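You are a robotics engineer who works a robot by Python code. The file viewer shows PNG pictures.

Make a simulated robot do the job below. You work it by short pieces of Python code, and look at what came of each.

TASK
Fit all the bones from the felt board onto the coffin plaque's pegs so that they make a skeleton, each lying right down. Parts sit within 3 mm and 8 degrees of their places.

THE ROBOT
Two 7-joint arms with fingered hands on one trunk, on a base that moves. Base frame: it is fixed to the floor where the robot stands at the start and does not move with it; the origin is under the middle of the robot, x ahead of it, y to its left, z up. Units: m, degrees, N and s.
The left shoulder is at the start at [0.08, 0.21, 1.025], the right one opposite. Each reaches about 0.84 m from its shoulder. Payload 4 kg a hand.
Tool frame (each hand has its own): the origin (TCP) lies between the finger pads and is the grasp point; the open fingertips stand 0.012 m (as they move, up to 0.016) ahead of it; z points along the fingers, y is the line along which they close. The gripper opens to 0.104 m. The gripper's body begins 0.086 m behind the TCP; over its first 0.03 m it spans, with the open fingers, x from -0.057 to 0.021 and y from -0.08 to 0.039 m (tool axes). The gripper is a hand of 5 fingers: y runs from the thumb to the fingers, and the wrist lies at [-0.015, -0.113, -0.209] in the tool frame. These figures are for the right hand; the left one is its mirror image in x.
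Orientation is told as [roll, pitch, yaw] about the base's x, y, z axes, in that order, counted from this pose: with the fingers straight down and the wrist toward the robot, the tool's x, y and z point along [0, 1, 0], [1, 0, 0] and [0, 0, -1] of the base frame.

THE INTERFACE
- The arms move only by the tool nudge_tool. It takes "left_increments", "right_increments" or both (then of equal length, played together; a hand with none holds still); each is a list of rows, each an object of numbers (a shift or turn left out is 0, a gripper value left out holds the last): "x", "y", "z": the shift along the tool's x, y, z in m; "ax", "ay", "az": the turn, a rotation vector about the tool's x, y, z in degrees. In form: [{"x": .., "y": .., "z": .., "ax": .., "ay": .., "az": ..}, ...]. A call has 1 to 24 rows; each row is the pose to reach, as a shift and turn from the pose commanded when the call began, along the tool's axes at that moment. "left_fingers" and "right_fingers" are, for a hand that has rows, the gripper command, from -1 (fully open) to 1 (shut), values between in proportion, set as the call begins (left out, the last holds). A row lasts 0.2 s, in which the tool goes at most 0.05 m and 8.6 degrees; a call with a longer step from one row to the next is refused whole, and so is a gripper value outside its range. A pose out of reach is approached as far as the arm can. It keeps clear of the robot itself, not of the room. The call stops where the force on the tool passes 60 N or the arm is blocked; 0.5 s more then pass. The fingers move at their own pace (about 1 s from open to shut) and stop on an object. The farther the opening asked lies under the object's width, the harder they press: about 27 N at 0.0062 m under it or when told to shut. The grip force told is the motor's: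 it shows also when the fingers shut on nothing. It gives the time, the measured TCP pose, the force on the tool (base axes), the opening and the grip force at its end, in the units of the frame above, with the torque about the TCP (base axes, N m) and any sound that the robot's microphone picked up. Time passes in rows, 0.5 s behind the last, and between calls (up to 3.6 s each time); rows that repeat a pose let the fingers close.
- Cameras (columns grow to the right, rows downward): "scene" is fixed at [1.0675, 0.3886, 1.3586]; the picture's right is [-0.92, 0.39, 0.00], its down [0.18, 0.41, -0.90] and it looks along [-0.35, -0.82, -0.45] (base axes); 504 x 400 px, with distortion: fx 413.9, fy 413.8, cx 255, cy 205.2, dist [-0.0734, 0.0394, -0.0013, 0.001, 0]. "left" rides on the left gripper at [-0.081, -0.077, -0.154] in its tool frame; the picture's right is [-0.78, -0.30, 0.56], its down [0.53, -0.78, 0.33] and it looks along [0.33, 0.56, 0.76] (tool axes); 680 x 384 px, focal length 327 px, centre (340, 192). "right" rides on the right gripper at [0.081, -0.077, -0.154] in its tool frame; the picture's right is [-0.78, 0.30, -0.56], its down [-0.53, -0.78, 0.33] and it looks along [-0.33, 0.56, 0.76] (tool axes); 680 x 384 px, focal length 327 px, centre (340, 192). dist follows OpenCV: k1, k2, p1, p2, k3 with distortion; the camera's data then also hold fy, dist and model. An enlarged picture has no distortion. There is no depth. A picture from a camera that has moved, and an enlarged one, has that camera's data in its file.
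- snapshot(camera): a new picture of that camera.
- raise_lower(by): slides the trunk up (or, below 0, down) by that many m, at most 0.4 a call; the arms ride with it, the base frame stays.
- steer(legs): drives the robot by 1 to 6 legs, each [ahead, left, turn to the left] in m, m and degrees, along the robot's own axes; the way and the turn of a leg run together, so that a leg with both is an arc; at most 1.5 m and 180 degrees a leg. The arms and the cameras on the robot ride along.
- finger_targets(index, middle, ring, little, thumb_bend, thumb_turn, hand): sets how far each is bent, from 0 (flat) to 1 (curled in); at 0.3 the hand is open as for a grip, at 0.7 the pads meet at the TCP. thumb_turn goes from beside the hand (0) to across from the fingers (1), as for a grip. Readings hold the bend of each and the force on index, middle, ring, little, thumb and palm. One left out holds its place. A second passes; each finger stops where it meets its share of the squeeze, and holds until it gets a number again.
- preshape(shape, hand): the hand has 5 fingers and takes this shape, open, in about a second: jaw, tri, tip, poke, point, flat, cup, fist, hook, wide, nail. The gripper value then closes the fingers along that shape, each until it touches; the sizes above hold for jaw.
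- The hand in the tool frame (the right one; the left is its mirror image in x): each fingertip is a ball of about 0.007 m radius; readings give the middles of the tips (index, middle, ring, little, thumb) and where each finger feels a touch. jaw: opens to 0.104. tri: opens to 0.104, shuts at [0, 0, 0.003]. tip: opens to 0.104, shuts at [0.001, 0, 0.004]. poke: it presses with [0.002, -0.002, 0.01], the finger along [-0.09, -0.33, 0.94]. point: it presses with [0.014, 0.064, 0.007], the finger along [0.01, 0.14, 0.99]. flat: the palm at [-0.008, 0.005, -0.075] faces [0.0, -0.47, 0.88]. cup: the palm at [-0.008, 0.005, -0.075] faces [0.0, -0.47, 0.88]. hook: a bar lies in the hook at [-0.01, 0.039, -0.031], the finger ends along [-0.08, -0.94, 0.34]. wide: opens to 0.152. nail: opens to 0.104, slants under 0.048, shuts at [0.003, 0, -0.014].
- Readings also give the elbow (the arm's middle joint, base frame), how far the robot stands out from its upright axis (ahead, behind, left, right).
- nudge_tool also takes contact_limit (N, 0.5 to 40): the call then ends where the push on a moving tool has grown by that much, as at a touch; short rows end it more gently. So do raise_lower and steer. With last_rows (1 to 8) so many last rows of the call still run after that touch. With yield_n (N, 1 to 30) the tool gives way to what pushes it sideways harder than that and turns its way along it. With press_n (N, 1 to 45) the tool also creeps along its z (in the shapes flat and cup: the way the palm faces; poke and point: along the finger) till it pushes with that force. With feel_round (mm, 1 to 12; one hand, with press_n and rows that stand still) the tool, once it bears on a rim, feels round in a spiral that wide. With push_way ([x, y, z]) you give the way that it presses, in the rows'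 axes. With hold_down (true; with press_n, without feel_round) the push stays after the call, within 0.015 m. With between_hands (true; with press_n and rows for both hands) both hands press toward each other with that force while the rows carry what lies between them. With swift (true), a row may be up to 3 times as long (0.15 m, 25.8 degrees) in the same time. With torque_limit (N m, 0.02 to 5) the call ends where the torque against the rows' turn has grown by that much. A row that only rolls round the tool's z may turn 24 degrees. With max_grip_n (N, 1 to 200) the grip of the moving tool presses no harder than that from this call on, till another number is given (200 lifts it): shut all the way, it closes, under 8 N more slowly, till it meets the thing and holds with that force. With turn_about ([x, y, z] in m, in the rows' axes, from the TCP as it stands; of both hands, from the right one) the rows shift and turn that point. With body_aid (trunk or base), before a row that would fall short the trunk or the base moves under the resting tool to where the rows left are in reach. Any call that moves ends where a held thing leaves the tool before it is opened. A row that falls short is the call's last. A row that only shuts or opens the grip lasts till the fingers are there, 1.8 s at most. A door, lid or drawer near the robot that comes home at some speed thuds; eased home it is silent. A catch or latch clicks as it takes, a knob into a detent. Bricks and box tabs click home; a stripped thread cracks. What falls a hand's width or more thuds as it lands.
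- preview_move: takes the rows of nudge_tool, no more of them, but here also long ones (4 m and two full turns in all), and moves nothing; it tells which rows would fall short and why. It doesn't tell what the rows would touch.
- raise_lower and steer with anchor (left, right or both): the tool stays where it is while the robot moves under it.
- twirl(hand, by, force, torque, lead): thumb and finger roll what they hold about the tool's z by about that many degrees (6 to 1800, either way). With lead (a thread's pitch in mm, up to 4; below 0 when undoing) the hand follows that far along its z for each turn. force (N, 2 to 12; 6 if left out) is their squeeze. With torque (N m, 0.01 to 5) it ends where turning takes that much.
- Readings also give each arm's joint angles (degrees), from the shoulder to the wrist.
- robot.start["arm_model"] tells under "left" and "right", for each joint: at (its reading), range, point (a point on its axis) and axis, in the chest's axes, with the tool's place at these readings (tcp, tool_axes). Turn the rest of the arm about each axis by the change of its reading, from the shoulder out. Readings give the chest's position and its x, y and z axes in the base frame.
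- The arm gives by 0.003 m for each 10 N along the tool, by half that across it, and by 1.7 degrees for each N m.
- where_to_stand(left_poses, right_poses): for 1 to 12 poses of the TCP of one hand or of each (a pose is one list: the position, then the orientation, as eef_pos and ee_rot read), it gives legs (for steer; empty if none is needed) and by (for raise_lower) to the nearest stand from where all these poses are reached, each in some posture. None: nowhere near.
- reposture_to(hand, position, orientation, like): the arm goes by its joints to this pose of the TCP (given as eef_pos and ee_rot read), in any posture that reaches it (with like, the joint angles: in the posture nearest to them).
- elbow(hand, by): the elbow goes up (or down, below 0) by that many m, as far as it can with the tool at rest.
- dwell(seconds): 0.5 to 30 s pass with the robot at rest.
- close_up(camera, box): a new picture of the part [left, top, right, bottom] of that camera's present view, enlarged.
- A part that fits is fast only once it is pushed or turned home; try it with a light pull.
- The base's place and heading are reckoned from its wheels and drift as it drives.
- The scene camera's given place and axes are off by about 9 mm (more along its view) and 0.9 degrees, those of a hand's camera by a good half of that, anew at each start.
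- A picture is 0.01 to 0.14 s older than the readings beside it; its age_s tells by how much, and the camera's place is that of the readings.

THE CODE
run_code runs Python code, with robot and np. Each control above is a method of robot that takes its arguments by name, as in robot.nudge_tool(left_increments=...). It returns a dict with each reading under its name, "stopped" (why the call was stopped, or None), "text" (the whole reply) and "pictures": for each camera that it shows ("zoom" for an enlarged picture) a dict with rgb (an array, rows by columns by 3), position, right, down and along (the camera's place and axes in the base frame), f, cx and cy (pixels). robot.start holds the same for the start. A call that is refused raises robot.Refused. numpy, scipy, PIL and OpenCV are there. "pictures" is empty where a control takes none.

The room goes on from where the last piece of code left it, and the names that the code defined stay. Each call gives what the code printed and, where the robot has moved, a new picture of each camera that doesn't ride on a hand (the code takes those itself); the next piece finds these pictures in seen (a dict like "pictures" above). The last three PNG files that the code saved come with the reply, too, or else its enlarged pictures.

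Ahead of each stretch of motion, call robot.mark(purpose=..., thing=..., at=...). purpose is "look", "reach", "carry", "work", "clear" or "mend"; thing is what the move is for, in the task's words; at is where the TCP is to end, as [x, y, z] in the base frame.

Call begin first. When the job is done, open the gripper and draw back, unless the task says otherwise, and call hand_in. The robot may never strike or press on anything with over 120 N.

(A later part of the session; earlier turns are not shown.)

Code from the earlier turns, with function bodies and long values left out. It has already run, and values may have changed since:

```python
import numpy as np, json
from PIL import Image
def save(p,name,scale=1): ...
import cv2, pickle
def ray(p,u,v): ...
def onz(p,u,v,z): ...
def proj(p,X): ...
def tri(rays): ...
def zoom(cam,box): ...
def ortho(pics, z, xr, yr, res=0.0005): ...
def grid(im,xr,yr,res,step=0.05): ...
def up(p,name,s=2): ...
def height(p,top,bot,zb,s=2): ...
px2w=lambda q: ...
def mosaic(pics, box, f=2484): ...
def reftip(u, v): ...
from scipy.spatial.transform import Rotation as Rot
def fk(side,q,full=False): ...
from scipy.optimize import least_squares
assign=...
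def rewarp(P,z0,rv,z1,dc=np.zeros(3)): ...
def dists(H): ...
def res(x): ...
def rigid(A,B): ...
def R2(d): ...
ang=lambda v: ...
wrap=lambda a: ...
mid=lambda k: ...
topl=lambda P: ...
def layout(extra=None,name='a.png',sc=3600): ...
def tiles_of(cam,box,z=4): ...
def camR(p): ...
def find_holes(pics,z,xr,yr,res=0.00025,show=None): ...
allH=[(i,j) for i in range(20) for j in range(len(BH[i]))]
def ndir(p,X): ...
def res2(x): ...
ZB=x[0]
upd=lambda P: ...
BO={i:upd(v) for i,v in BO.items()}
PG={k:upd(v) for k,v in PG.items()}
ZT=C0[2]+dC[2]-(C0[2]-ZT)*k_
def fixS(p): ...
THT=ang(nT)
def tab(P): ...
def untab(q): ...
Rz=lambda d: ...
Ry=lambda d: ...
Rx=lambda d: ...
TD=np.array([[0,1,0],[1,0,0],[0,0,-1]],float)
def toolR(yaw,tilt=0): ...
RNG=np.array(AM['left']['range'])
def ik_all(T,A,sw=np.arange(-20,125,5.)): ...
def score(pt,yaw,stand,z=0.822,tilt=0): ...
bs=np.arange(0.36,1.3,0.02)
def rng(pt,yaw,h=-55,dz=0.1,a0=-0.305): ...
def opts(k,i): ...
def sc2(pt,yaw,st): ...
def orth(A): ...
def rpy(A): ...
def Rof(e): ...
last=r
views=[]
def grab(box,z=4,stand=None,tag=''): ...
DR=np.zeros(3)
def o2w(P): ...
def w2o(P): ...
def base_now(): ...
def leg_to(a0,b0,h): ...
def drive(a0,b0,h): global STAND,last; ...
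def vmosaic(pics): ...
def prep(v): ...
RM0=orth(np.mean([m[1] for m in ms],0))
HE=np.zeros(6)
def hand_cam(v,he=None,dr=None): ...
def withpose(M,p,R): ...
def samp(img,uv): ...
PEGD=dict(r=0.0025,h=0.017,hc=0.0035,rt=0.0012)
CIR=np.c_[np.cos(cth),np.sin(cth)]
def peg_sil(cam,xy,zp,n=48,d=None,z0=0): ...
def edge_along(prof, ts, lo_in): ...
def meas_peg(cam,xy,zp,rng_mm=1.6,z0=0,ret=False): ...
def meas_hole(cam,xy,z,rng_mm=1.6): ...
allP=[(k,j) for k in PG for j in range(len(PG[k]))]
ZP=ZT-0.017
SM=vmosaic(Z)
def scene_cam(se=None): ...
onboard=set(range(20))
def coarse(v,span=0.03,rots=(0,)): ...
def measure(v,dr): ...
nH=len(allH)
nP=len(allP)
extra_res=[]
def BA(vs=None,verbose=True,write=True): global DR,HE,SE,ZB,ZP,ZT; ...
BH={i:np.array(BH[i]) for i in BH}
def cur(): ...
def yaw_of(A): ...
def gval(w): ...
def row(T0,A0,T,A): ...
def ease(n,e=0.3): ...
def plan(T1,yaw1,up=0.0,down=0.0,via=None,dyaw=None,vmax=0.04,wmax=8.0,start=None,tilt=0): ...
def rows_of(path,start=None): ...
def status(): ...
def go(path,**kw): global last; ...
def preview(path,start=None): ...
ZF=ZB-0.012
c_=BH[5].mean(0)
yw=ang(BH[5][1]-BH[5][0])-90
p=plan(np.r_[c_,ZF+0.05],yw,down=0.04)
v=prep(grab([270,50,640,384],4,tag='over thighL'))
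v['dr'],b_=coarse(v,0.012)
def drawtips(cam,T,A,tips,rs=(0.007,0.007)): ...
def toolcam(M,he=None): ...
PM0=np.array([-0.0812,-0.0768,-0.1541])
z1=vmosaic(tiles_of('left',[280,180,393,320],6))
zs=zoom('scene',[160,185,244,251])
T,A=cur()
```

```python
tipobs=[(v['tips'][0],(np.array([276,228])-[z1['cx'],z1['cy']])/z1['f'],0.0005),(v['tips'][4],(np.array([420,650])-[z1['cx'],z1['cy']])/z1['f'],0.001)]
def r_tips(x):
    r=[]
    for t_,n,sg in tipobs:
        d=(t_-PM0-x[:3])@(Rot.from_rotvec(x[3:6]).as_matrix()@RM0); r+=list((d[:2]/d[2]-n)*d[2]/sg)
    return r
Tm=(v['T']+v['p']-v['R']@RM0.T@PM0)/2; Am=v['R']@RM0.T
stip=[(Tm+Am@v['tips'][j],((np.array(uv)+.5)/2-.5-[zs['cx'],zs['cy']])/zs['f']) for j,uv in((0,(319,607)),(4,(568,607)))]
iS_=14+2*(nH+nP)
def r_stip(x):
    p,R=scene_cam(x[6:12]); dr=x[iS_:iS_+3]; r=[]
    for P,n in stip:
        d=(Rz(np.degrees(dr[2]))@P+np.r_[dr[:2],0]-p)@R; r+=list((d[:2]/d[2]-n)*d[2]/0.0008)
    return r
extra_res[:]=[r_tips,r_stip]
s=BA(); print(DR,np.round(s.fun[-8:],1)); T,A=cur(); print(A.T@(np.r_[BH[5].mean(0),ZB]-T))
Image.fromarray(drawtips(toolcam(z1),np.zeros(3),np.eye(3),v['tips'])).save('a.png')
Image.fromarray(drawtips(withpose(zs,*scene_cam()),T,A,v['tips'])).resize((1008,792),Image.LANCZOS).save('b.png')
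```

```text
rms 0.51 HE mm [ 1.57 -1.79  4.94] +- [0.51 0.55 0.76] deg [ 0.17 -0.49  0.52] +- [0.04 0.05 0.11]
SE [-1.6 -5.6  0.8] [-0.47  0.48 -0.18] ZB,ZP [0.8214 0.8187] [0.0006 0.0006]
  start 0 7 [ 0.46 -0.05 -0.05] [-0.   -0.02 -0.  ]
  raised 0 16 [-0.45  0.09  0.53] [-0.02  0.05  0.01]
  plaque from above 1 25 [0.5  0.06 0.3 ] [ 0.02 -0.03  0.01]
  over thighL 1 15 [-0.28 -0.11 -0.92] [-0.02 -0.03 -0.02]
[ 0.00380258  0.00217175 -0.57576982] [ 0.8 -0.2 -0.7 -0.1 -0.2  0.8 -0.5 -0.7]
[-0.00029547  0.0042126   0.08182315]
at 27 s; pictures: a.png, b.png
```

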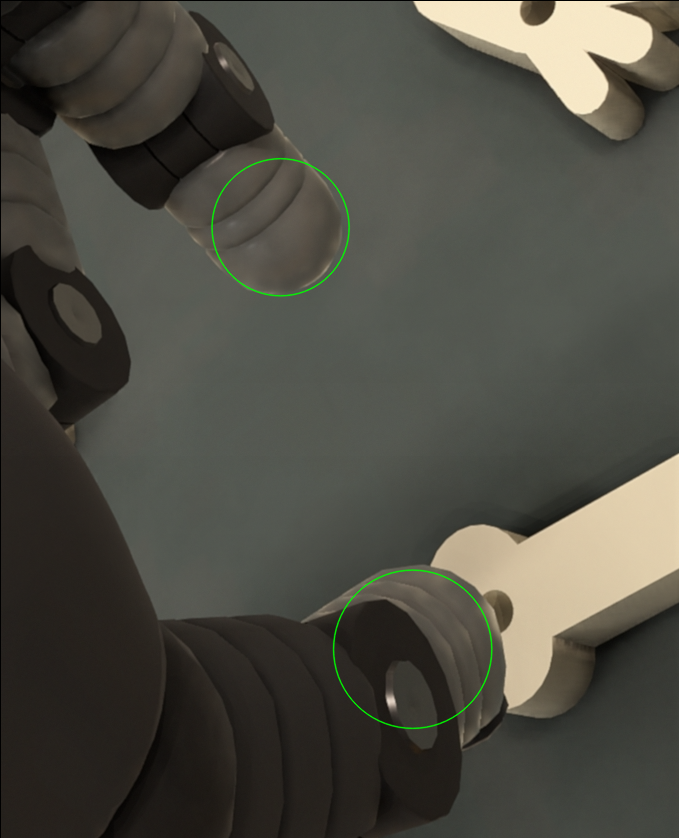

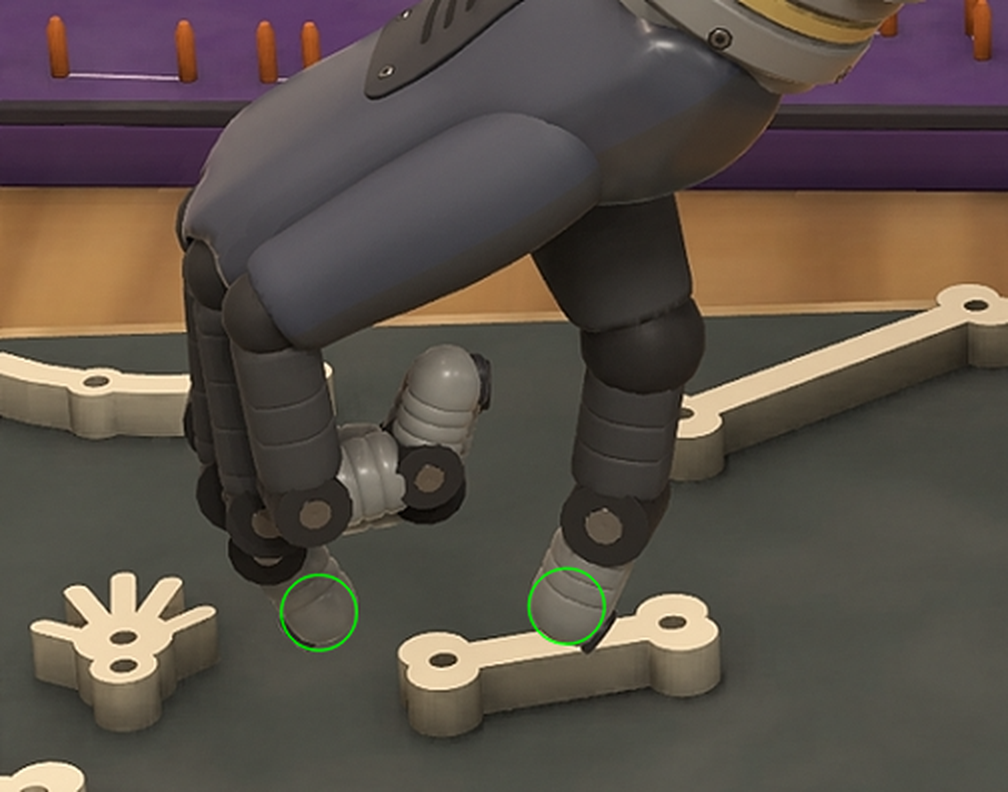

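```python
ROLL=-2.0
def toolR(yaw,tilt=0): return Rz(yaw)@TD@Ry(tilt)@Rx(ROLL)
def mount(): return PM0+HE[:3],Rot.from_rotvec(HE[3:]).as_matrix()@RM0
def locate(v,sxy=0.01,syaw=0.5,verbose=True):
    p0,R0_=hand_cam(v,dr=v['dr']); L=np.array([np.r_[BH[allH[n][0]][allH[n][1]],ZB] if t=='h' else np.r_[PG[allP[n][0]][allP[n][1]],ZP+PEGD['h']/2] for t,n,_ in v['obs']]); N=np.array([o_[2] for o_ in v['obs']])
    def f(e):
        d=(L-p0-e[:3])@(Rot.from_rotvec(e[3:]).as_matrix()@R0_); sg=np.hypot(0.0001,0.00012/d[:,2:])
        return np.r_[((d[:,:2]/d[:,2:]-N)/sg).ravel(),e[:3]/[sxy,sxy,0.0008],e[3:]/np.radians([0.08,0.08,syaw])]
    s=least_squares(f,np.zeros(6),x_scale=0.001,loss='soft_l1',f_scale=2); e=s.x
    p=p0+e[:3]; R=Rot.from_rotvec(e[3:]).as_matrix()@R0_; pm,Rm=mount(); A=R@Rm.T; T=p-A@pm
    v['cam']=(p,R); v['Tw']=T; v['Aw']=A
    if verbose: print('locate n',len(N),'rms',np.sqrt(np.mean(s.fun[:-6]**2)).round(2),'dz mm',round(e[2]*1000,2),'tilt',np.round(np.degrees(e[3:5]),2),'vs reading mm',np.round((T-cur()[0])*1000,1),round(wrap(yaw_of(A)-yaw_of(cur()[1])),2))
    return T,A
st=locate(v); ZF=ZB-0.012
c_=BH[5].mean(0); yw=ang(BH[5][1]-BH[5][0])-90
Tg=np.r_[c_,ZF+0.0122]
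def go(path,start=None,**kw):
    global last
    st=start or cur()
    while path:
        seg,path=path[:24],path[24:]
        last=robot.nudge_tool(left_increments=rows_of(seg,st),**kw); st=seg[-1]
        if last['stopped']: break
    status()
def line(st,T1,A1,fr):
    T0,A0=st; rv=Rot.from_matrix(A0.T@A1).as_rotvec()
    return [(np.r_[T0[:2]+(T1[:2]-T0[:2])*a_,T0[2]+(T1[2]-T0[2])*b_],A0@Rot.from_rotvec(rv*a_).as_matrix()) for a_,b_ in fr]
go(line(st,Tg,toolR(yw),[(.3,.12),(.7,.35),(1,.6),(1,.8),(1,.92),(1,1)]),start=st,contact_limit=4)
print(last['left_finger forces'],last['left_fingertips'],cur()[0]-Tg)
up(zoom('scene',[155,235,239,301]),'b.png'); save(zoom('left',[240,180,440,310]),'a.png',1.6)
```

```text
locate n 15 rms 0.31 dz mm -0.91 tilt [-0.02 -0.03] vs reading mm [-0.   0.2  0.2] -0.06
t 30.4 stop None tab [0.2788 0.7209 0.8215] yaw -4.5 rp [0.2, -1.9] F [0.0, 0.4, 0.4] gap 0.0329 grip 0.1 q [-26.6, 36.3, 69.3, 100.0, -34.2, -71.3, -3.1] elb [-0.12  0.74  0.91] chest z 1.155
  >> left_touch: [-, -, -, -, [-0.004, -0.0268, 0.0125]]
  >> left joints allow a turn about the tool's z of: [100.0, -160.0]
[0.0, 0.0, 0.0, 0.0, 0.7, 0.0] [[0.0, 0.0228, 0.0047], [0.0093, -0.0042, -0.0473], [0.0248, -0.0077, -0.0555], [0.0368, -0.008, -0.0628], [-0.0006, -0.0224, 0.0028]] [ 1.09838711e-03 -4.00838298e-04 -8.58568321e-05]
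at 30 s; pictures: scene, b.png, a.png
```

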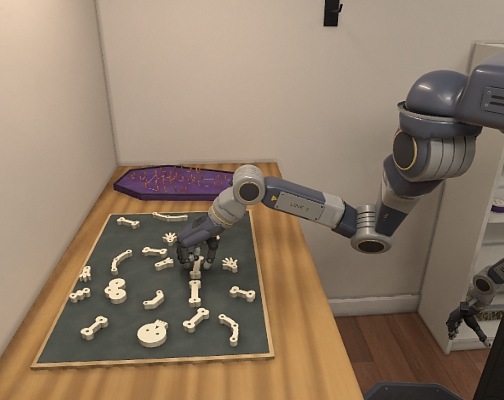

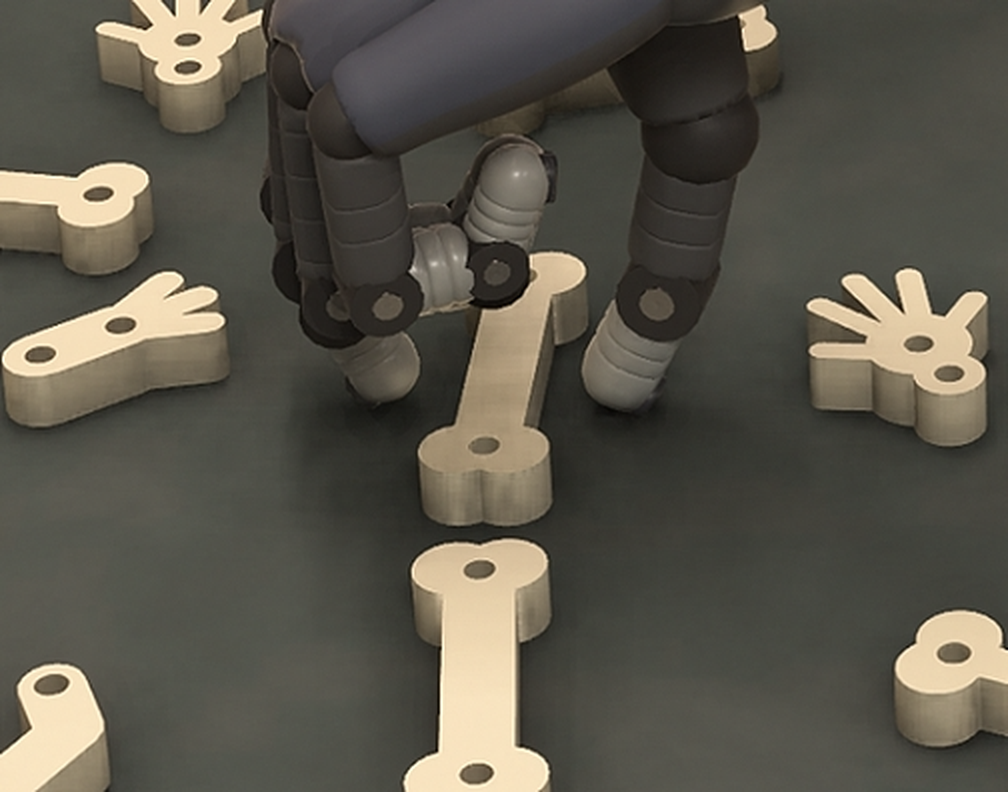

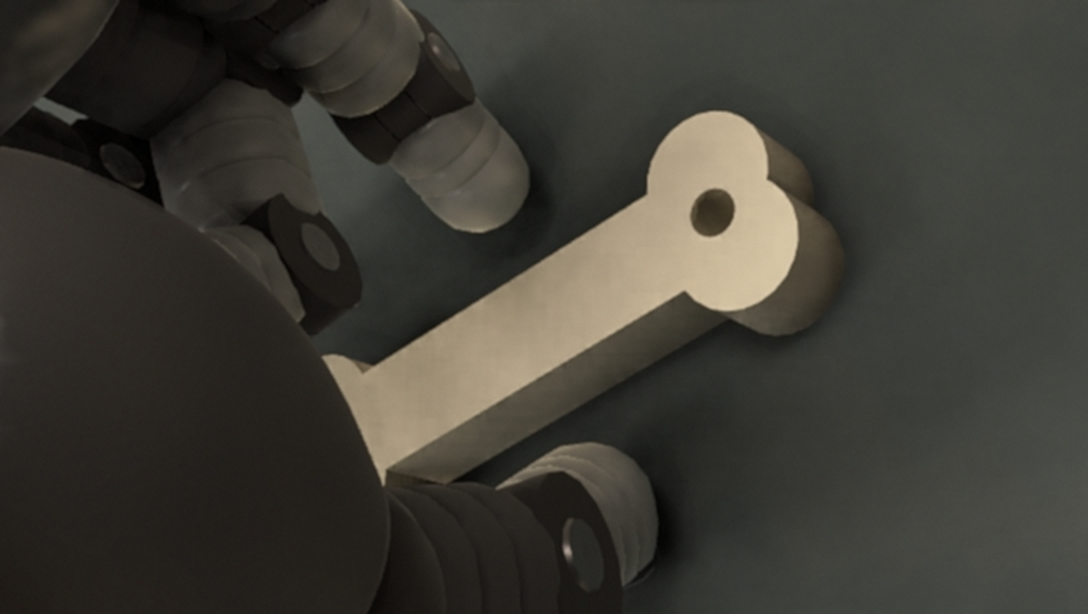

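```python
last=robot.nudge_tool(left_increments=[dict(z=-0.0003)],left_fingers=1,max_grip_n=8); status()
print(last['left_finger forces'],last['left_fingertips'])
up(zoom('scene',[155,235,239,301]),'b.png'); save(zoom('left',[240,180,440,310]),'a.png',1.6)
```

```text
t 32.3 stop None tab [0.2792 0.721  0.8218] yaw -4.5 rp [0.2, -1.9] F [0.2, 0.9, -0.2] gap 0.0105 grip 7.8 q [-26.5, 36.4, 69.2, 100.0, -34.2, -71.4, -3.2] elb [-0.12  0.74  0.91] chest z 1.155
  >> left_touch: [[-0.0007, 0.007, 0.005], -, -, -, [0.0, -0.0069, 0.0035]]
  >> left joints allow a turn about the tool's z of: [100.0, -160.0]
[7.9, 0.1, 0.0, 0.1, 7.9, 0.1] [[-0.0008, 0.0117, 0.0039], [0.009, -0.004, -0.0518], [0.0245, -0.007, -0.0607], [0.036, -0.007, -0.066], [-0.0003, -0.012, 0.0026]]
at 32 s; pictures: scene, b.png, a.png
```

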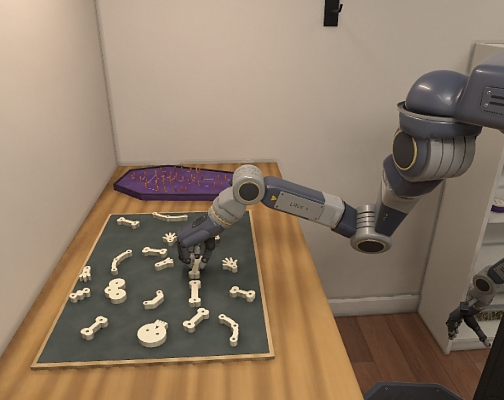

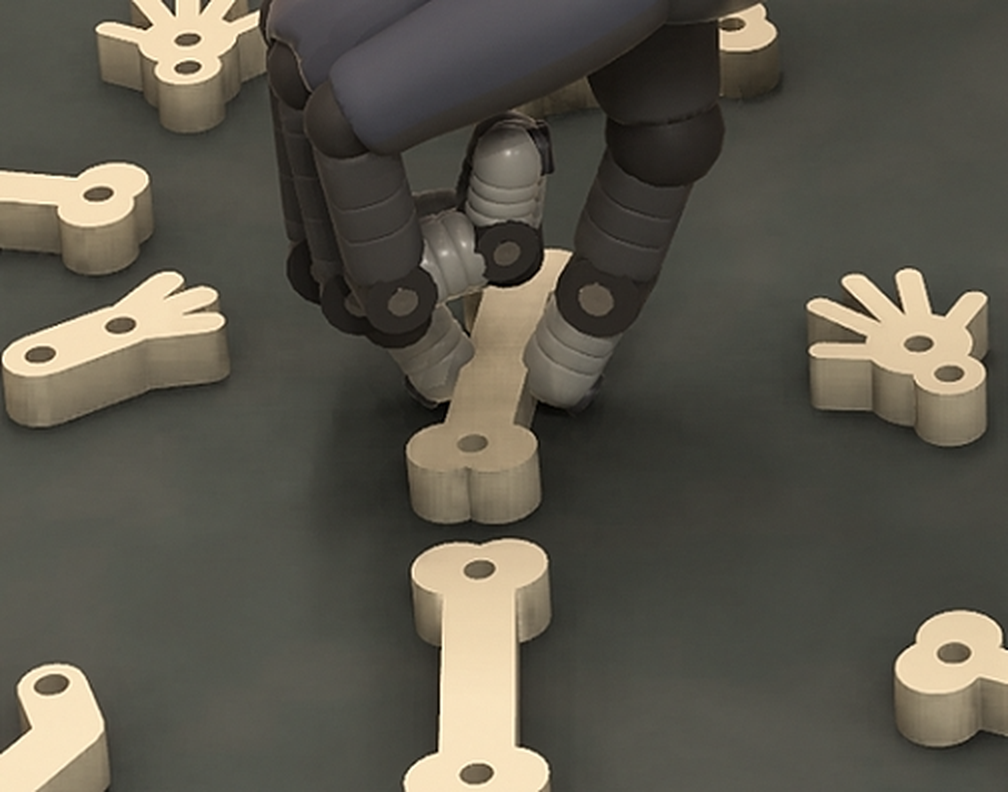

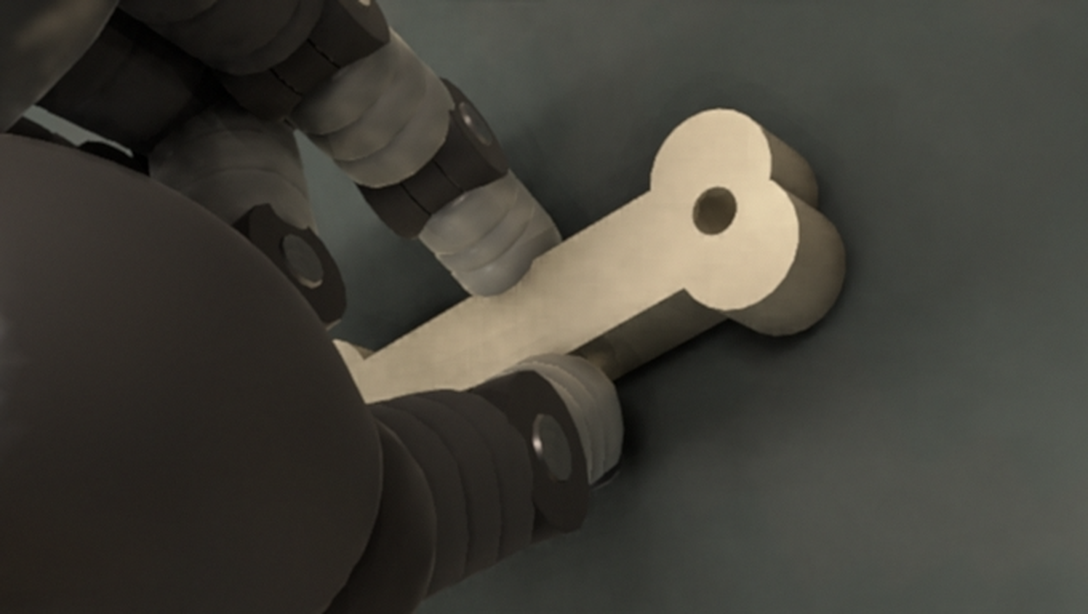

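```python
from scipy.ndimage import gaussian_filter1d
def resample(C,step,sm=0):
    if sm: C=gaussian_filter1d(C,sm,axis=0,mode='wrap')
    C=np.vstack([C,C[:1]]); s=np.r_[0,np.cumsum(np.linalg.norm(np.diff(C,axis=0),axis=1))]; t=np.linspace(0,s[-1],int(s[-1]/step),endpoint=False)
    P=np.c_[np.interp(t,s,C[:,0]),np.interp(t,s,C[:,1])]
    Pg=gaussian_filter1d(P,1.0,axis=0,mode='wrap'); e=np.roll(Pg,-1,0)-np.roll(Pg,1,0); e/=np.linalg.norm(e,axis=1)[:,None]; N=np.c_[e[:,1],-e[:,0]]
    if (P[:,0]*np.roll(P[:,1],-1)-P[:,1]*np.roll(P[:,0],-1)).sum()<0: N=-N
    return P,N
cs_=withpose(SM,*scene_cam()); TPL={}
for i in range(20):
    P,N=resample(BO[i],0.0005,2); ts=np.linspace(-0.001,0.001,41); Q=P[:,None]+N[:,None]*ts[None,:,None]
    S=samp(cs_['rgb'],proj(cs_,np.concatenate([Q,np.full(Q.shape[:2]+(1,),ZB)],-1))).astype(float).mean(2)
    d,g=edge_along(S,ts,0); d=gaussian_filter1d(np.clip(d,-.0006,.0006),1.5,mode='wrap')
    P,N=resample(P+N*d[:,None],0.0007); c0=BH[i].mean(0)
    TPL[i]=dict(P=P-c0,N=N,H=BH[i]-c0)
def tpl_world(i):
    R,t,_=rigid(TPL[i]['H'],BH[i]); return R,t
def model_pts(i):
    t=TPL[i]; P=[t['P']]+[h+CIR*0.0032 for h in t['H']]; N=[t['N']]+[-CIR]*len(t['H'])
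    return np.vstack(P),np.vstack(N),np.r_[np.zeros(len(t['P'])),np.ones(24*len(t['H']))]
def fit_bone(cam,i,Rb,tb,piv,sig=(0.003,0.003,0.0004,1.0,1.5,6),ranges=(3.0,1.8,1.0,0.7,0.7),axes=None,occl=None,verbose=True):
    # bone frame: top face z=0, z up; (Rb,tb) into cam's frame; small motion about piv along axes
    P,N,ish=model_pts(i); P3=np.c_[P,np.zeros(len(P))]; N3=np.c_[N,np.zeros(len(P))]; axes=np.eye(3) if axes is None else axes
    sg=np.r_[sig[:3],np.radians(sig[3:]),0.0002,0.0002]
    def pose(x):
        R=Rot.from_rotvec(axes@x[3:6]).as_matrix(); return R@Rb,R@(tb-piv)+piv+axes@x[:3]
    x=np.zeros(8); img=cam['rgb']
    for rg in ranges:
        R,t=pose(x); ts=np.linspace(-rg,rg,41)/1000; Q=(P3[:,None]+N3[:,None]*ts[None,:,None])@R.T+t
        S=samp(img,proj(cam,Q)).astype(float); L=S.mean(2); d,g=edge_along(L,ts,0)
        k=np.clip(np.round((d-ts[0])/(ts[1]-ts[0])).astype(int),0,40); o=max(3,int(round(0.00045/(ts[1]-ts[0])))); r_=np.arange(len(P))
        ci=S[r_,np.clip(k-o,0,40)]; co=S[r_,np.clip(k+o,0,40)]; li=ci.mean(1); lo=co.mean(1)
        cream=(ci[:,0]>ci[:,1])&(ci[:,1]>ci[:,2])&(ci[:,2]>0.6*ci[:,0])&(ci[:,2]<0.9*ci[:,0])
        ref=np.percentile(li[cream],80) if cream.sum()>5 else 200
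        ok=cream&(li>0.6*ref)&(li>85)&(li-lo>0.16*li)&(np.abs(d)<rg*0.85/1000)
        if occl is not None: ok&=~occl(P3@R.T+t)
        E=proj(cam,(P3+N3*d[:,None])@R.T+t)[ok]; dirs=np.c_[(E-[cam['cx'],cam['cy']])/cam['f'],np.ones(len(E))]@np.stack([cam['right'],cam['down'],cam['along']])
        def f(x):
            R,t=pose(x); o_=(cam['position']-t)@R; D=dirs@R; X=o_+D*(-o_[2]/D[:,2])[:,None]
            return np.r_[(((X[:,:2]-P[ok])*N[ok]).sum(1)-np.where(ish[ok]>0,x[7],x[6]))/0.00015,2.5*x/sg]
        s=least_squares(f,x,x_scale=0.001,loss='cauchy' if rg<2 else 'soft_l1',f_scale=max(1.5,rg*1.2)); x=s.x
    e=s.fun[:-8]*0.15; good=np.abs(e)<0.3; R,t=pose(x)
    if verbose: print('fit',i,'n',ok.sum(),'good',good.sum(),'rms',np.sqrt(np.mean(e[good]**2)).round(3),'d mm',np.round(x[:3]*1000,2),'deg',np.round(np.degrees(x[3:6]),2),'off',np.round(x[6:]*1000,2))
    return dict(R=R,t=t,x=x,E=E,good=good,pts=proj(cam,P3@R.T+t))
def show_fit(cam,ft,name,extra=None,box=None,s=1):
    im=cam['rgb'].copy()
    for q in ft['pts']: cv2.circle(im,(int(q[0]*16),int(q[1]*16)),12,(0,90,255),-1,cv2.LINE_AA,4)
    for q,g in zip(ft['E'],ft['good']): cv2.circle(im,(int(q[0]*16),int(q[1]*16)),16,(0,255,0) if g else (255,0,0),-1,cv2.LINE_AA,4)
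    for C,col in (extra or []): cv2.polylines(im,[np.int32(C*16)],True,col,1,cv2.LINE_AA,4)
    if box is not None: im=im[max(0,int(box[1])):int(box[3]),max(0,int(box[0])):int(box[2])]
    im=Image.fromarray(im); im.resize((int(im.width*s),int(im.height*s)),Image.LANCZOS).save(name)
def set_held(i,Tg,Ag):
    global held
    R,t=tpl_world(i); Rb=np.eye(3); Rb[:2,:2]=R
    held=dict(i=i,R0=Ag.T@Rb,t0=Ag.T@(np.r_[t,ZB]-Tg)); onboard.discard(i)
PIV=np.array([0,0,0.004])
set_held(5,Tg+[0,0,0.0003],toolR(yw))
M=vmosaic(tiles_of('left',[280,185,420,300],6)); tc=toolcam(M)
ft=fit_bone(tc,5,held['R0'],held['t0'],PIV); show_fit(tc,ft,'a.png',s=1.4)
print((np.c_[TPL[5]['H'],np.zeros(2)]@ft['R'].T+ft['t'])*1000)
zs=withpose(zoom('scene',[155,235,239,301]),*scene_cam()); R,t=tpl_world(5); Rb=np.eye(3); Rb[:2,:2]=R
fs=fit_bone(zs,5,Rb,np.r_[t,ZB],np.r_[t,ZB],sig=(.003,.003,.00005,.1,.1,6)); Hs=np.c_[TPL[5]['H'],np.zeros(2)]@fs['R'].T+fs['t']
print((Hs-Tg-[0,0,0.0003])@toolR(yw)*1000)
```

```text
fit 5 n 184 good 181 rms 0.062 d mm [ 0.05 -0.09  0.01] deg [ 0.34 -0.3   2.17] off [-0.01  0.34]
[[-28.88824412  -1.17950034   0.35675957]
 [ 29.02086716   1.00895458   0.66970282]]
fit 5 n 201 good 184 rms 0.121 d mm [ 0.97 -1.32  0.  ] deg [-0.01  0.89 -1.98] off [-0.02  0.31]
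[[-29.78060605   0.40817983   0.32165518]
 [ 28.13503328   2.3894848    0.7750736 ]]
at 32 s; pictures: a.png
```

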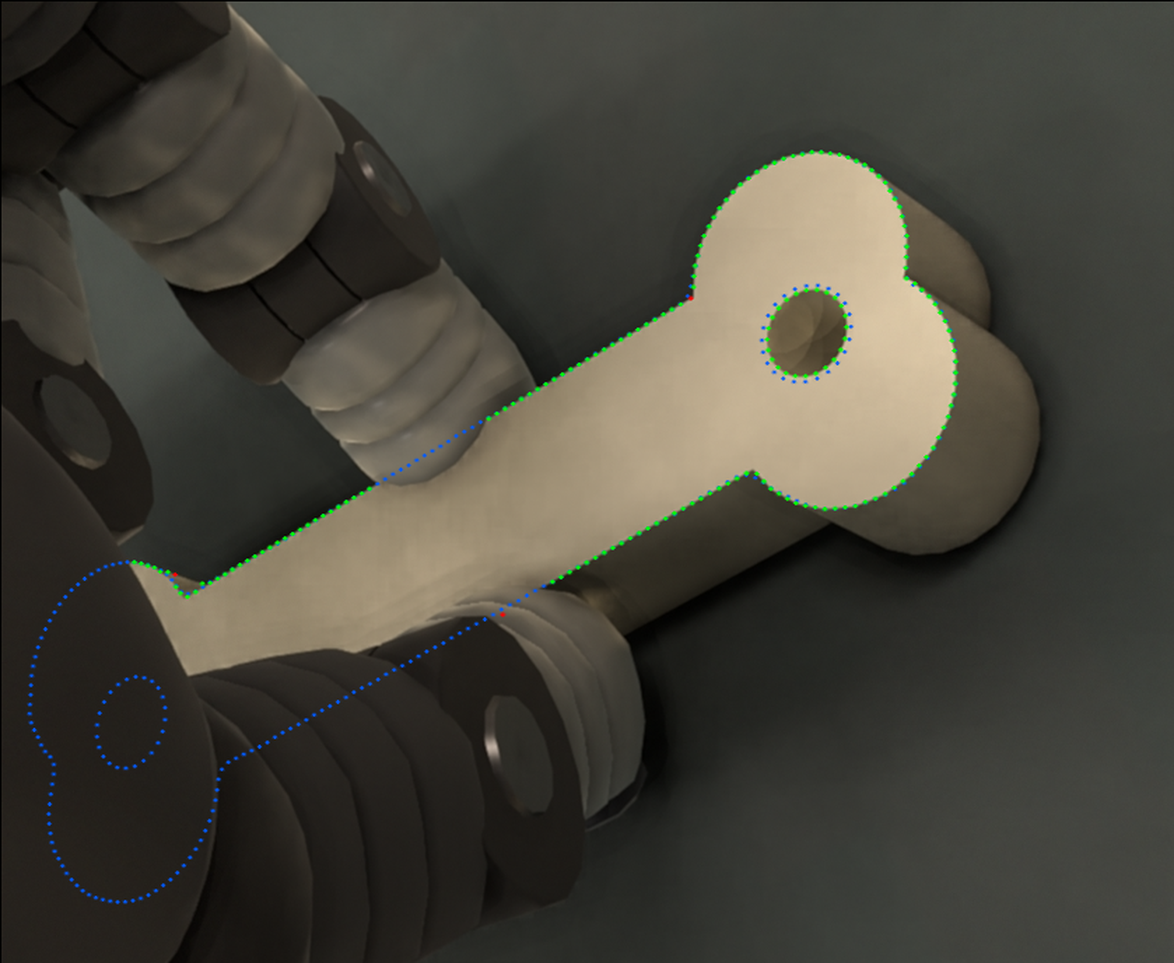

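```python
def model_pts(i):
    t=TPL[i]; P=[t['P']]+[h+CIR*0.0029 for h in t['H']]; N=[t['N']]+[-CIR]*len(t['H'])
    return np.vstack(P),np.vstack(N),np.r_[np.zeros(len(t['P'])),np.ones(24*len(t['H']))]
SW=np.arange(-70,125,5.)
def score(pt,yaw,stand,z=0.825,tilt=0):
    a0,b0,h,dz=stand
    T=Rz(-h)@np.array([pt[0]-a0,pt[1]-b0,z-1.026-dz]); Q,d=ik_all(T,toolR(yaw-h,tilt),SW)
    if Q is None: return -99,d,None
    m=np.minimum(Q[:,:7]-RNG[:,0],RNG[:,1]-Q[:,:7]).min(1)
    ea=a0+(Q[:,7:9]@R2(h).T)[:,0]
    m=np.where(((Q[:,9]+1.026+dz>0.91)|(ea<-0.08))&(Q[:,0]>-35),m,-50); i=m.argmax()
    return m[i],d,Q[i]
def rng(pt,yaw,h=-54,dz=0.13,a0=-0.305):
    ok=[b for b in bs if sc2(pt,yaw,(a0,b,h,dz))>14]
    return (round(ok[0],2),round(ok[-1],2)) if ok else None
swap=dict(handL='handR',farmL='farmR',uarmL='uarmR',thighL='thighR',shinL='shinR',footL='footR'); swap.update({v_:k for k,v_ in list(swap.items())})
for k,i in assign.items():
  for kk in [k]+([swap[k]] if k in swap else []):
    out=[]
    for pk,pl in opts(kk,i):
        r1=rng(tab(BH[i].mean(0)),pk); r2=rng(tab(PG[kk].mean(0)),pl)
        if r1 and r2 and abs(pk)<150 and abs(pl)<130: out.append(f"{pk}/{pl}: {r1[0]}-{r1[1]} | {r2[0]}-{r2[1]}")
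    print(i,kk,out)
```

```text
0 collar ['126/-13: 0.36-0.44 | 0.36-0.52', '-54/-13: 0.48-1.04 | 0.36-0.52']
1 handL ['28/-97: 0.36-1.16 | 0.36-0.68']
1 handR ['28/-110: 0.36-1.16 | 0.36-0.52']
2 farmL ['63/-99: 0.36-1.18 | 0.36-0.6', '-117/-99: 0.9-1.28 | 0.36-0.6', '-117/81: 0.9-1.28 | 0.36-0.46', '63/81: 0.36-1.18 | 0.36-0.46']
2 farmR ['63/-107: 0.36-1.18 | 0.36-0.46', '-117/-107: 0.9-1.28 | 0.36-0.46', '-117/73: 0.9-1.28 | 0.36-0.36', '63/73: 0.36-1.18 | 0.36-0.36']
3 uarmL ['-76/57: 0.68-1.12 | 0.36-0.44', '104/57: 0.36-0.7 | 0.36-0.44']
3 uarmR ['104/-83: 0.36-0.7 | 0.36-0.44', '-76/-83: 0.68-1.12 | 0.36-0.44']
4 rib3 ['-143/7: 0.92-1.28 | 0.36-0.58']
5 thighL ['-5/-109: 0.36-1.18 | 0.36-0.68', '-5/71: 0.36-1.18 | 0.36-0.56']
5 thighR ['-5/-97: 0.36-1.18 | 0.36-0.68', '-5/83: 0.36-1.18 | 0.36-0.42']
6 rib1 ['94/7: 0.36-0.6 | 0.36-0.52', '54/-33: 0.36-0.74 | 0.36-0.56']
7 handR ['6/-110: 0.36-1.0 | 0.36-0.52']
7 handL ['6/-97: 0.36-1.0 | 0.36-0.68']
8 thighR ['2/-97: 0.36-1.28 | 0.36-0.68', '2/83: 0.36-1.28 | 0.36-0.42']
8 thighL ['2/-109: 0.36-1.28 | 0.36-0.68', '2/71: 0.36-1.28 | 0.36-0.56']
9 shinL ['-36/-100: 0.84-1.28 | 0.36-0.78', '144/-100: 0.42-0.74 | 0.36-0.78']
9 shinR ['-36/-106: 0.84-1.28 | 0.36-0.72', '144/-106: 0.42-0.74 | 0.36-0.72']
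10 footR ['-58/-30: 0.36-1.16 | 0.36-0.78']
10 footL ['122/5: 0.36-0.66 | 0.36-0.78']
11 shinR ['-103/-106: 0.46-0.94 | 0.36-0.72', '77/-106: 0.36-0.84 | 0.36-0.72']
11 shinL ['-103/-100: 0.46-0.94 | 0.36-0.78', '77/-100: 0.36-0.84 | 0.36-0.78']
12 jaw ['-34/-13: 0.42-1.28 | 0.36-0.48']
13 uarmR ['60/-83: 0.36-0.6 | 0.36-0.44']
13 uarmL ['60/57: 0.36-0.6 | 0.36-0.44']
14 skull ['61/-13: 0.36-1.2 | 0.36-0.42']
15 rib2 ['6/7: 0.36-1.0 | 0.36-0.54', '-34/-33: 0.38-1.04 | 0.36-0.6']
16 pelvis ['-77/77: 0.64-1.08 | 0.36-0.46', '103/-103: 0.48-0.76 | 0.36-0.6']
17 footL ['6/5: 0.4-0.94 | 0.36-0.78']
17 footR []
18 farmR ['-31/-107: 0.6-1.26 | 0.36-0.46', '-31/73: 0.6-1.26 | 0.36-0.36']
18 farmL ['-31/-99: 0.6-1.26 | 0.36-0.6', '-31/81: 0.6-1.26 | 0.36-0.46']
19 spine ['-54/-102: 0.72-1.0 | 0.36-0.54', '-54/78: 0.72-1.0 | 0.36-0.4']
at 32 s; pictures: none, as the robot has not moved
```

```python
def target_pose(k,Rb,tb,zbot,flip=None,yaw_hint=None):
    # tool pose that puts the held bone level over its pegs, its underside at zbot
    H=TPL[held['i']]['H']; best=None
    for fl in ((False,True) if flip is None else (flip,)):
        R,t,th=rigid(H[::-1] if fl else H,PG[k]); Rw=np.eye(3); Rw[:2,:2]=R
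        A=Rw@Rb.T; T=np.r_[t,zbot+0.012]-A@tb; e=abs(wrap(yaw_of(A)-yaw_hint)) if yaw_hint is not None else 0
        if best is None or e<best[0]: best=(e,T,A,fl)
    return best[1:]
def from_stand(T,yaw,stand):
    # pose now that the drive to `stand` turns into (T,yaw)
    n=base_now(); q=R2(n[2]-stand[2])@(tab(T)-np.array(stand[:2]))+n[:2]
    return np.r_[untab(q),T[2]],yaw+n[2]-stand[2]
Tp,Ap,fl=target_pose('thighL',ft['R'],ft['t'],ZT+0.035,yaw_hint=THT-109); held['flip']=fl; print(tab(Tp),Tp[2],yaw_of(Ap)-THT)
MAIN=(-0.308,0.41,-54)
T1,y1=from_stand(Tp,yaw_of(Ap),MAIN); print(tab(T1),y1-THT)
p=plan(T1,y1,up=0.05); preview(p)
print([np.round(np.r_[tab(T),T[2],yaw_of(A)-THT],3).tolist() for T,A in p[:6]])
```

```text
[0.26571519 0.25103058] 0.8831790939325433 -106.67103670284652
[0.2272141  0.69599899] -106.61081792377426
preview 17 every row is in reach | left fingertips at the last pose, as now bent (base frame): [[0.808, -0.407, 0.88], [0.826, -0.399, 0.935], [0.841, -0.405, 0.943], [0.851, -0.411, 0.949], [0.822, -0.389, 0.88]]
[[0.279, 0.721, 0.831, -4.569], [0.279, 0.721, 0.849, -5.823], [0.276, 0.719, 0.862, -11.308], [0.272, 0.718, 0.868, -18.562], [0.268, 0.716, 0.871, -26.316], [0.264, 0.714, 0.873, -34.071]]
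at 32 s; pictures: scene
```

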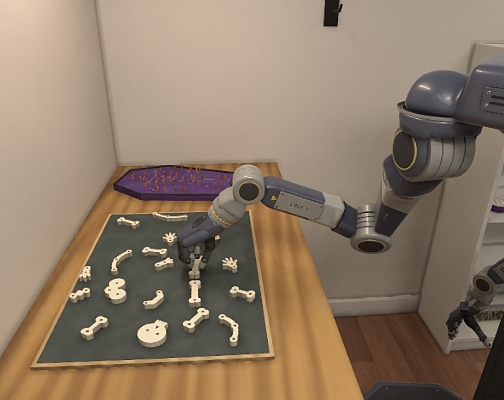

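```python
robot.mark(purpose='carry',thing='thigh bone to its pegs',at=[float(a_) for a_ in w2o(Tp-[0,0,0.05])])
go(p)
if not last['stopped'] and last['left_finger_gap']>0.006:
    drive(*MAIN); status()
save(robot.snapshot(camera='left')['pictures']['left'],'left.png',2)
```

```text
t 36.4 stop None tab [0.2268 0.6986 0.882 ] yaw -107.0 rp [0.0, -2.2] F [0.1, -0.8, -0.5] gap 0.0102 grip 7.7 q [41.9, 39.2, -3.5, 83.6, 46.9, -115.2, -68.5] elb [0.04 0.88 0.91] chest z 1.1544
  >> left_touch: [[-0.0011, 0.0061, 0.0038], -, -, -, [-0.001, -0.0058, 0.0029]]
  >> left joints allow a turn about the tool's z of: [130.0, -270.0]
leg [ 0.382 -0.23  -0.06 ] stopped None base [ -0.302   0.419 -53.24 ]
t 39.4 stop None tab [0.2674 0.2672 0.8811] yaw -106.4 rp [0.0, -2.1] F [0.3, -0.1, -0.3] gap 0.0102 grip 7.9 q [41.8, 39.2, -3.5, 83.6, 46.9, -115.2, -68.5] elb [0.08 0.45 0.91] chest z 1.1543
  >> left_touch: [[-0.0007, 0.0074, 0.0035], -, -, -, [-0.0011, -0.0062, 0.0033]]
at 39 s; pictures: scene, left.png
```

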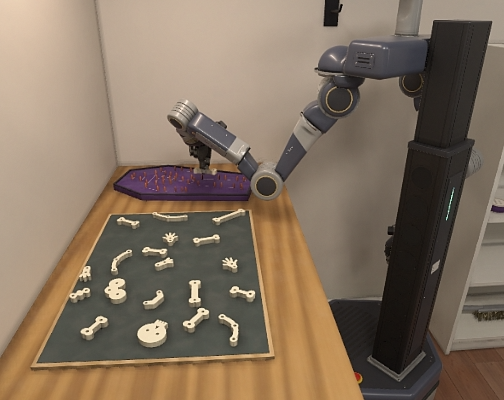

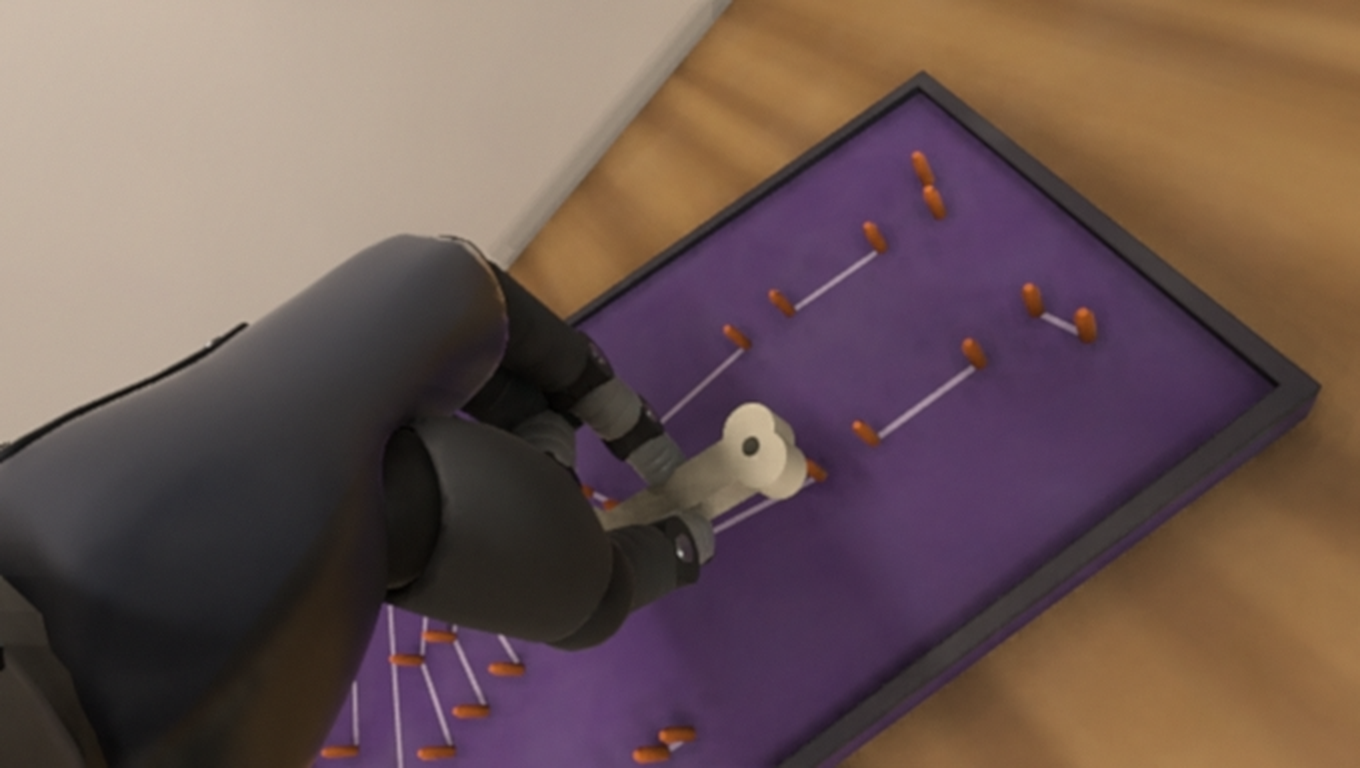

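```python
last=robot.elbow(hand='left',by=0.10); status()
v=prep(grab([160,60,580,384],4,tag='over plaque 1'))
v['dr'],b_=coarse(v,0.03,rots=(-1.5,-1,-.5,0,.5,1,1.5)); print(b_,measure(v,v['dr'])); s=BA(); print(DR,base_now())
v['dr']=DR.copy(); print(measure(v,v['dr'])); st=locate(v)
M=vmosaic(tiles_of('left',[280,185,420,300],6)); tc=toolcam(M)
f2=fit_bone(tc,5,ft['R'],ft['t'],PIV); show_fit(tc,f2,'a.png',s=1.4)
cam=withpose(vmosaic([zoom('left',[455,130,568,194])]),*v['cam']); im=cam['rgb'].copy()
im=cv2.resize(im,None,fx=2,fy=2,interpolation=cv2.INTER_CUBIC)
for k,j in allP:
    pt,_=peg_sil(cam,PG[k][j],ZP,n=60)
    for q in (pt+.5)*2-.5: cv2.circle(im,(int(q[0]*16),int(q[1]*16)),16,(0,255,0),-1,cv2.LINE_AA,4)
Image.fromarray(im).save('b.png')
```

```text
t 41.5 stop None tab [0.2676 0.2678 0.8815] yaw -106.4 rp [0.1, -2.1] F [0.3, 1.0, 0.1] gap 0.0104 grip 8.3 q [79.4, 62.9, -72.1, 83.6, 92.5, -80.3, -55.6] elb [0.14 0.61 1.01] chest z 1.1555
  >> left_touch: [[-0.0004, 0.0071, 0.0037], -, -, -, [-0.0009, -0.0058, 0.0026]]
(np.float32(18.89183), array([0.001, 0.004]), -0.5) 18
rms 0.51 HE mm [ 1.77 -1.67  5.2 ] +- [0.49 0.55 0.71] deg [ 0.2  -0.49  0.52] +- [0.03 0.03 0.11]
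SE [-2.3 -6.   0.2] [-0.48  0.48 -0.18] ZB,ZP [0.8216 0.8189] [0.0006 0.0006]
  start 0 7 [ 0.46 -0.06  0.07] [-0.01 -0.04 -0.  ]
  raised 0 16 [-0.44  0.09  0.55] [-0.02  0.04  0.01]
  plaque from above 1 25 [0.7  0.18 0.54] [ 0.01 -0.02  0.01]
  over thighL 1 15 [-0.38 -0.21 -0.67] [-0.03 -0.05 -0.02]
  over plaque 1 2 18 [-0.   -0.   -0.61] [ 0.04 -0.04 -0.  ]
[-0.00261111 -0.00420407 -0.25476084] [ -0.30382811   0.4128293  -52.91877225]
18
locate n 18 rms 0.16 dz mm -0.63 tilt [ 0.04 -0.03] vs reading mm [0.3 0.6 1.9] -0.08
fit 5 n 105 good 102 rms 0.06 d mm [ 0.29  0.22 -0.  ] deg [ 0.24 -0.27 -1.56] off [-0.03  0.05]
at 41 s; pictures: scene, a.png, b.png
```

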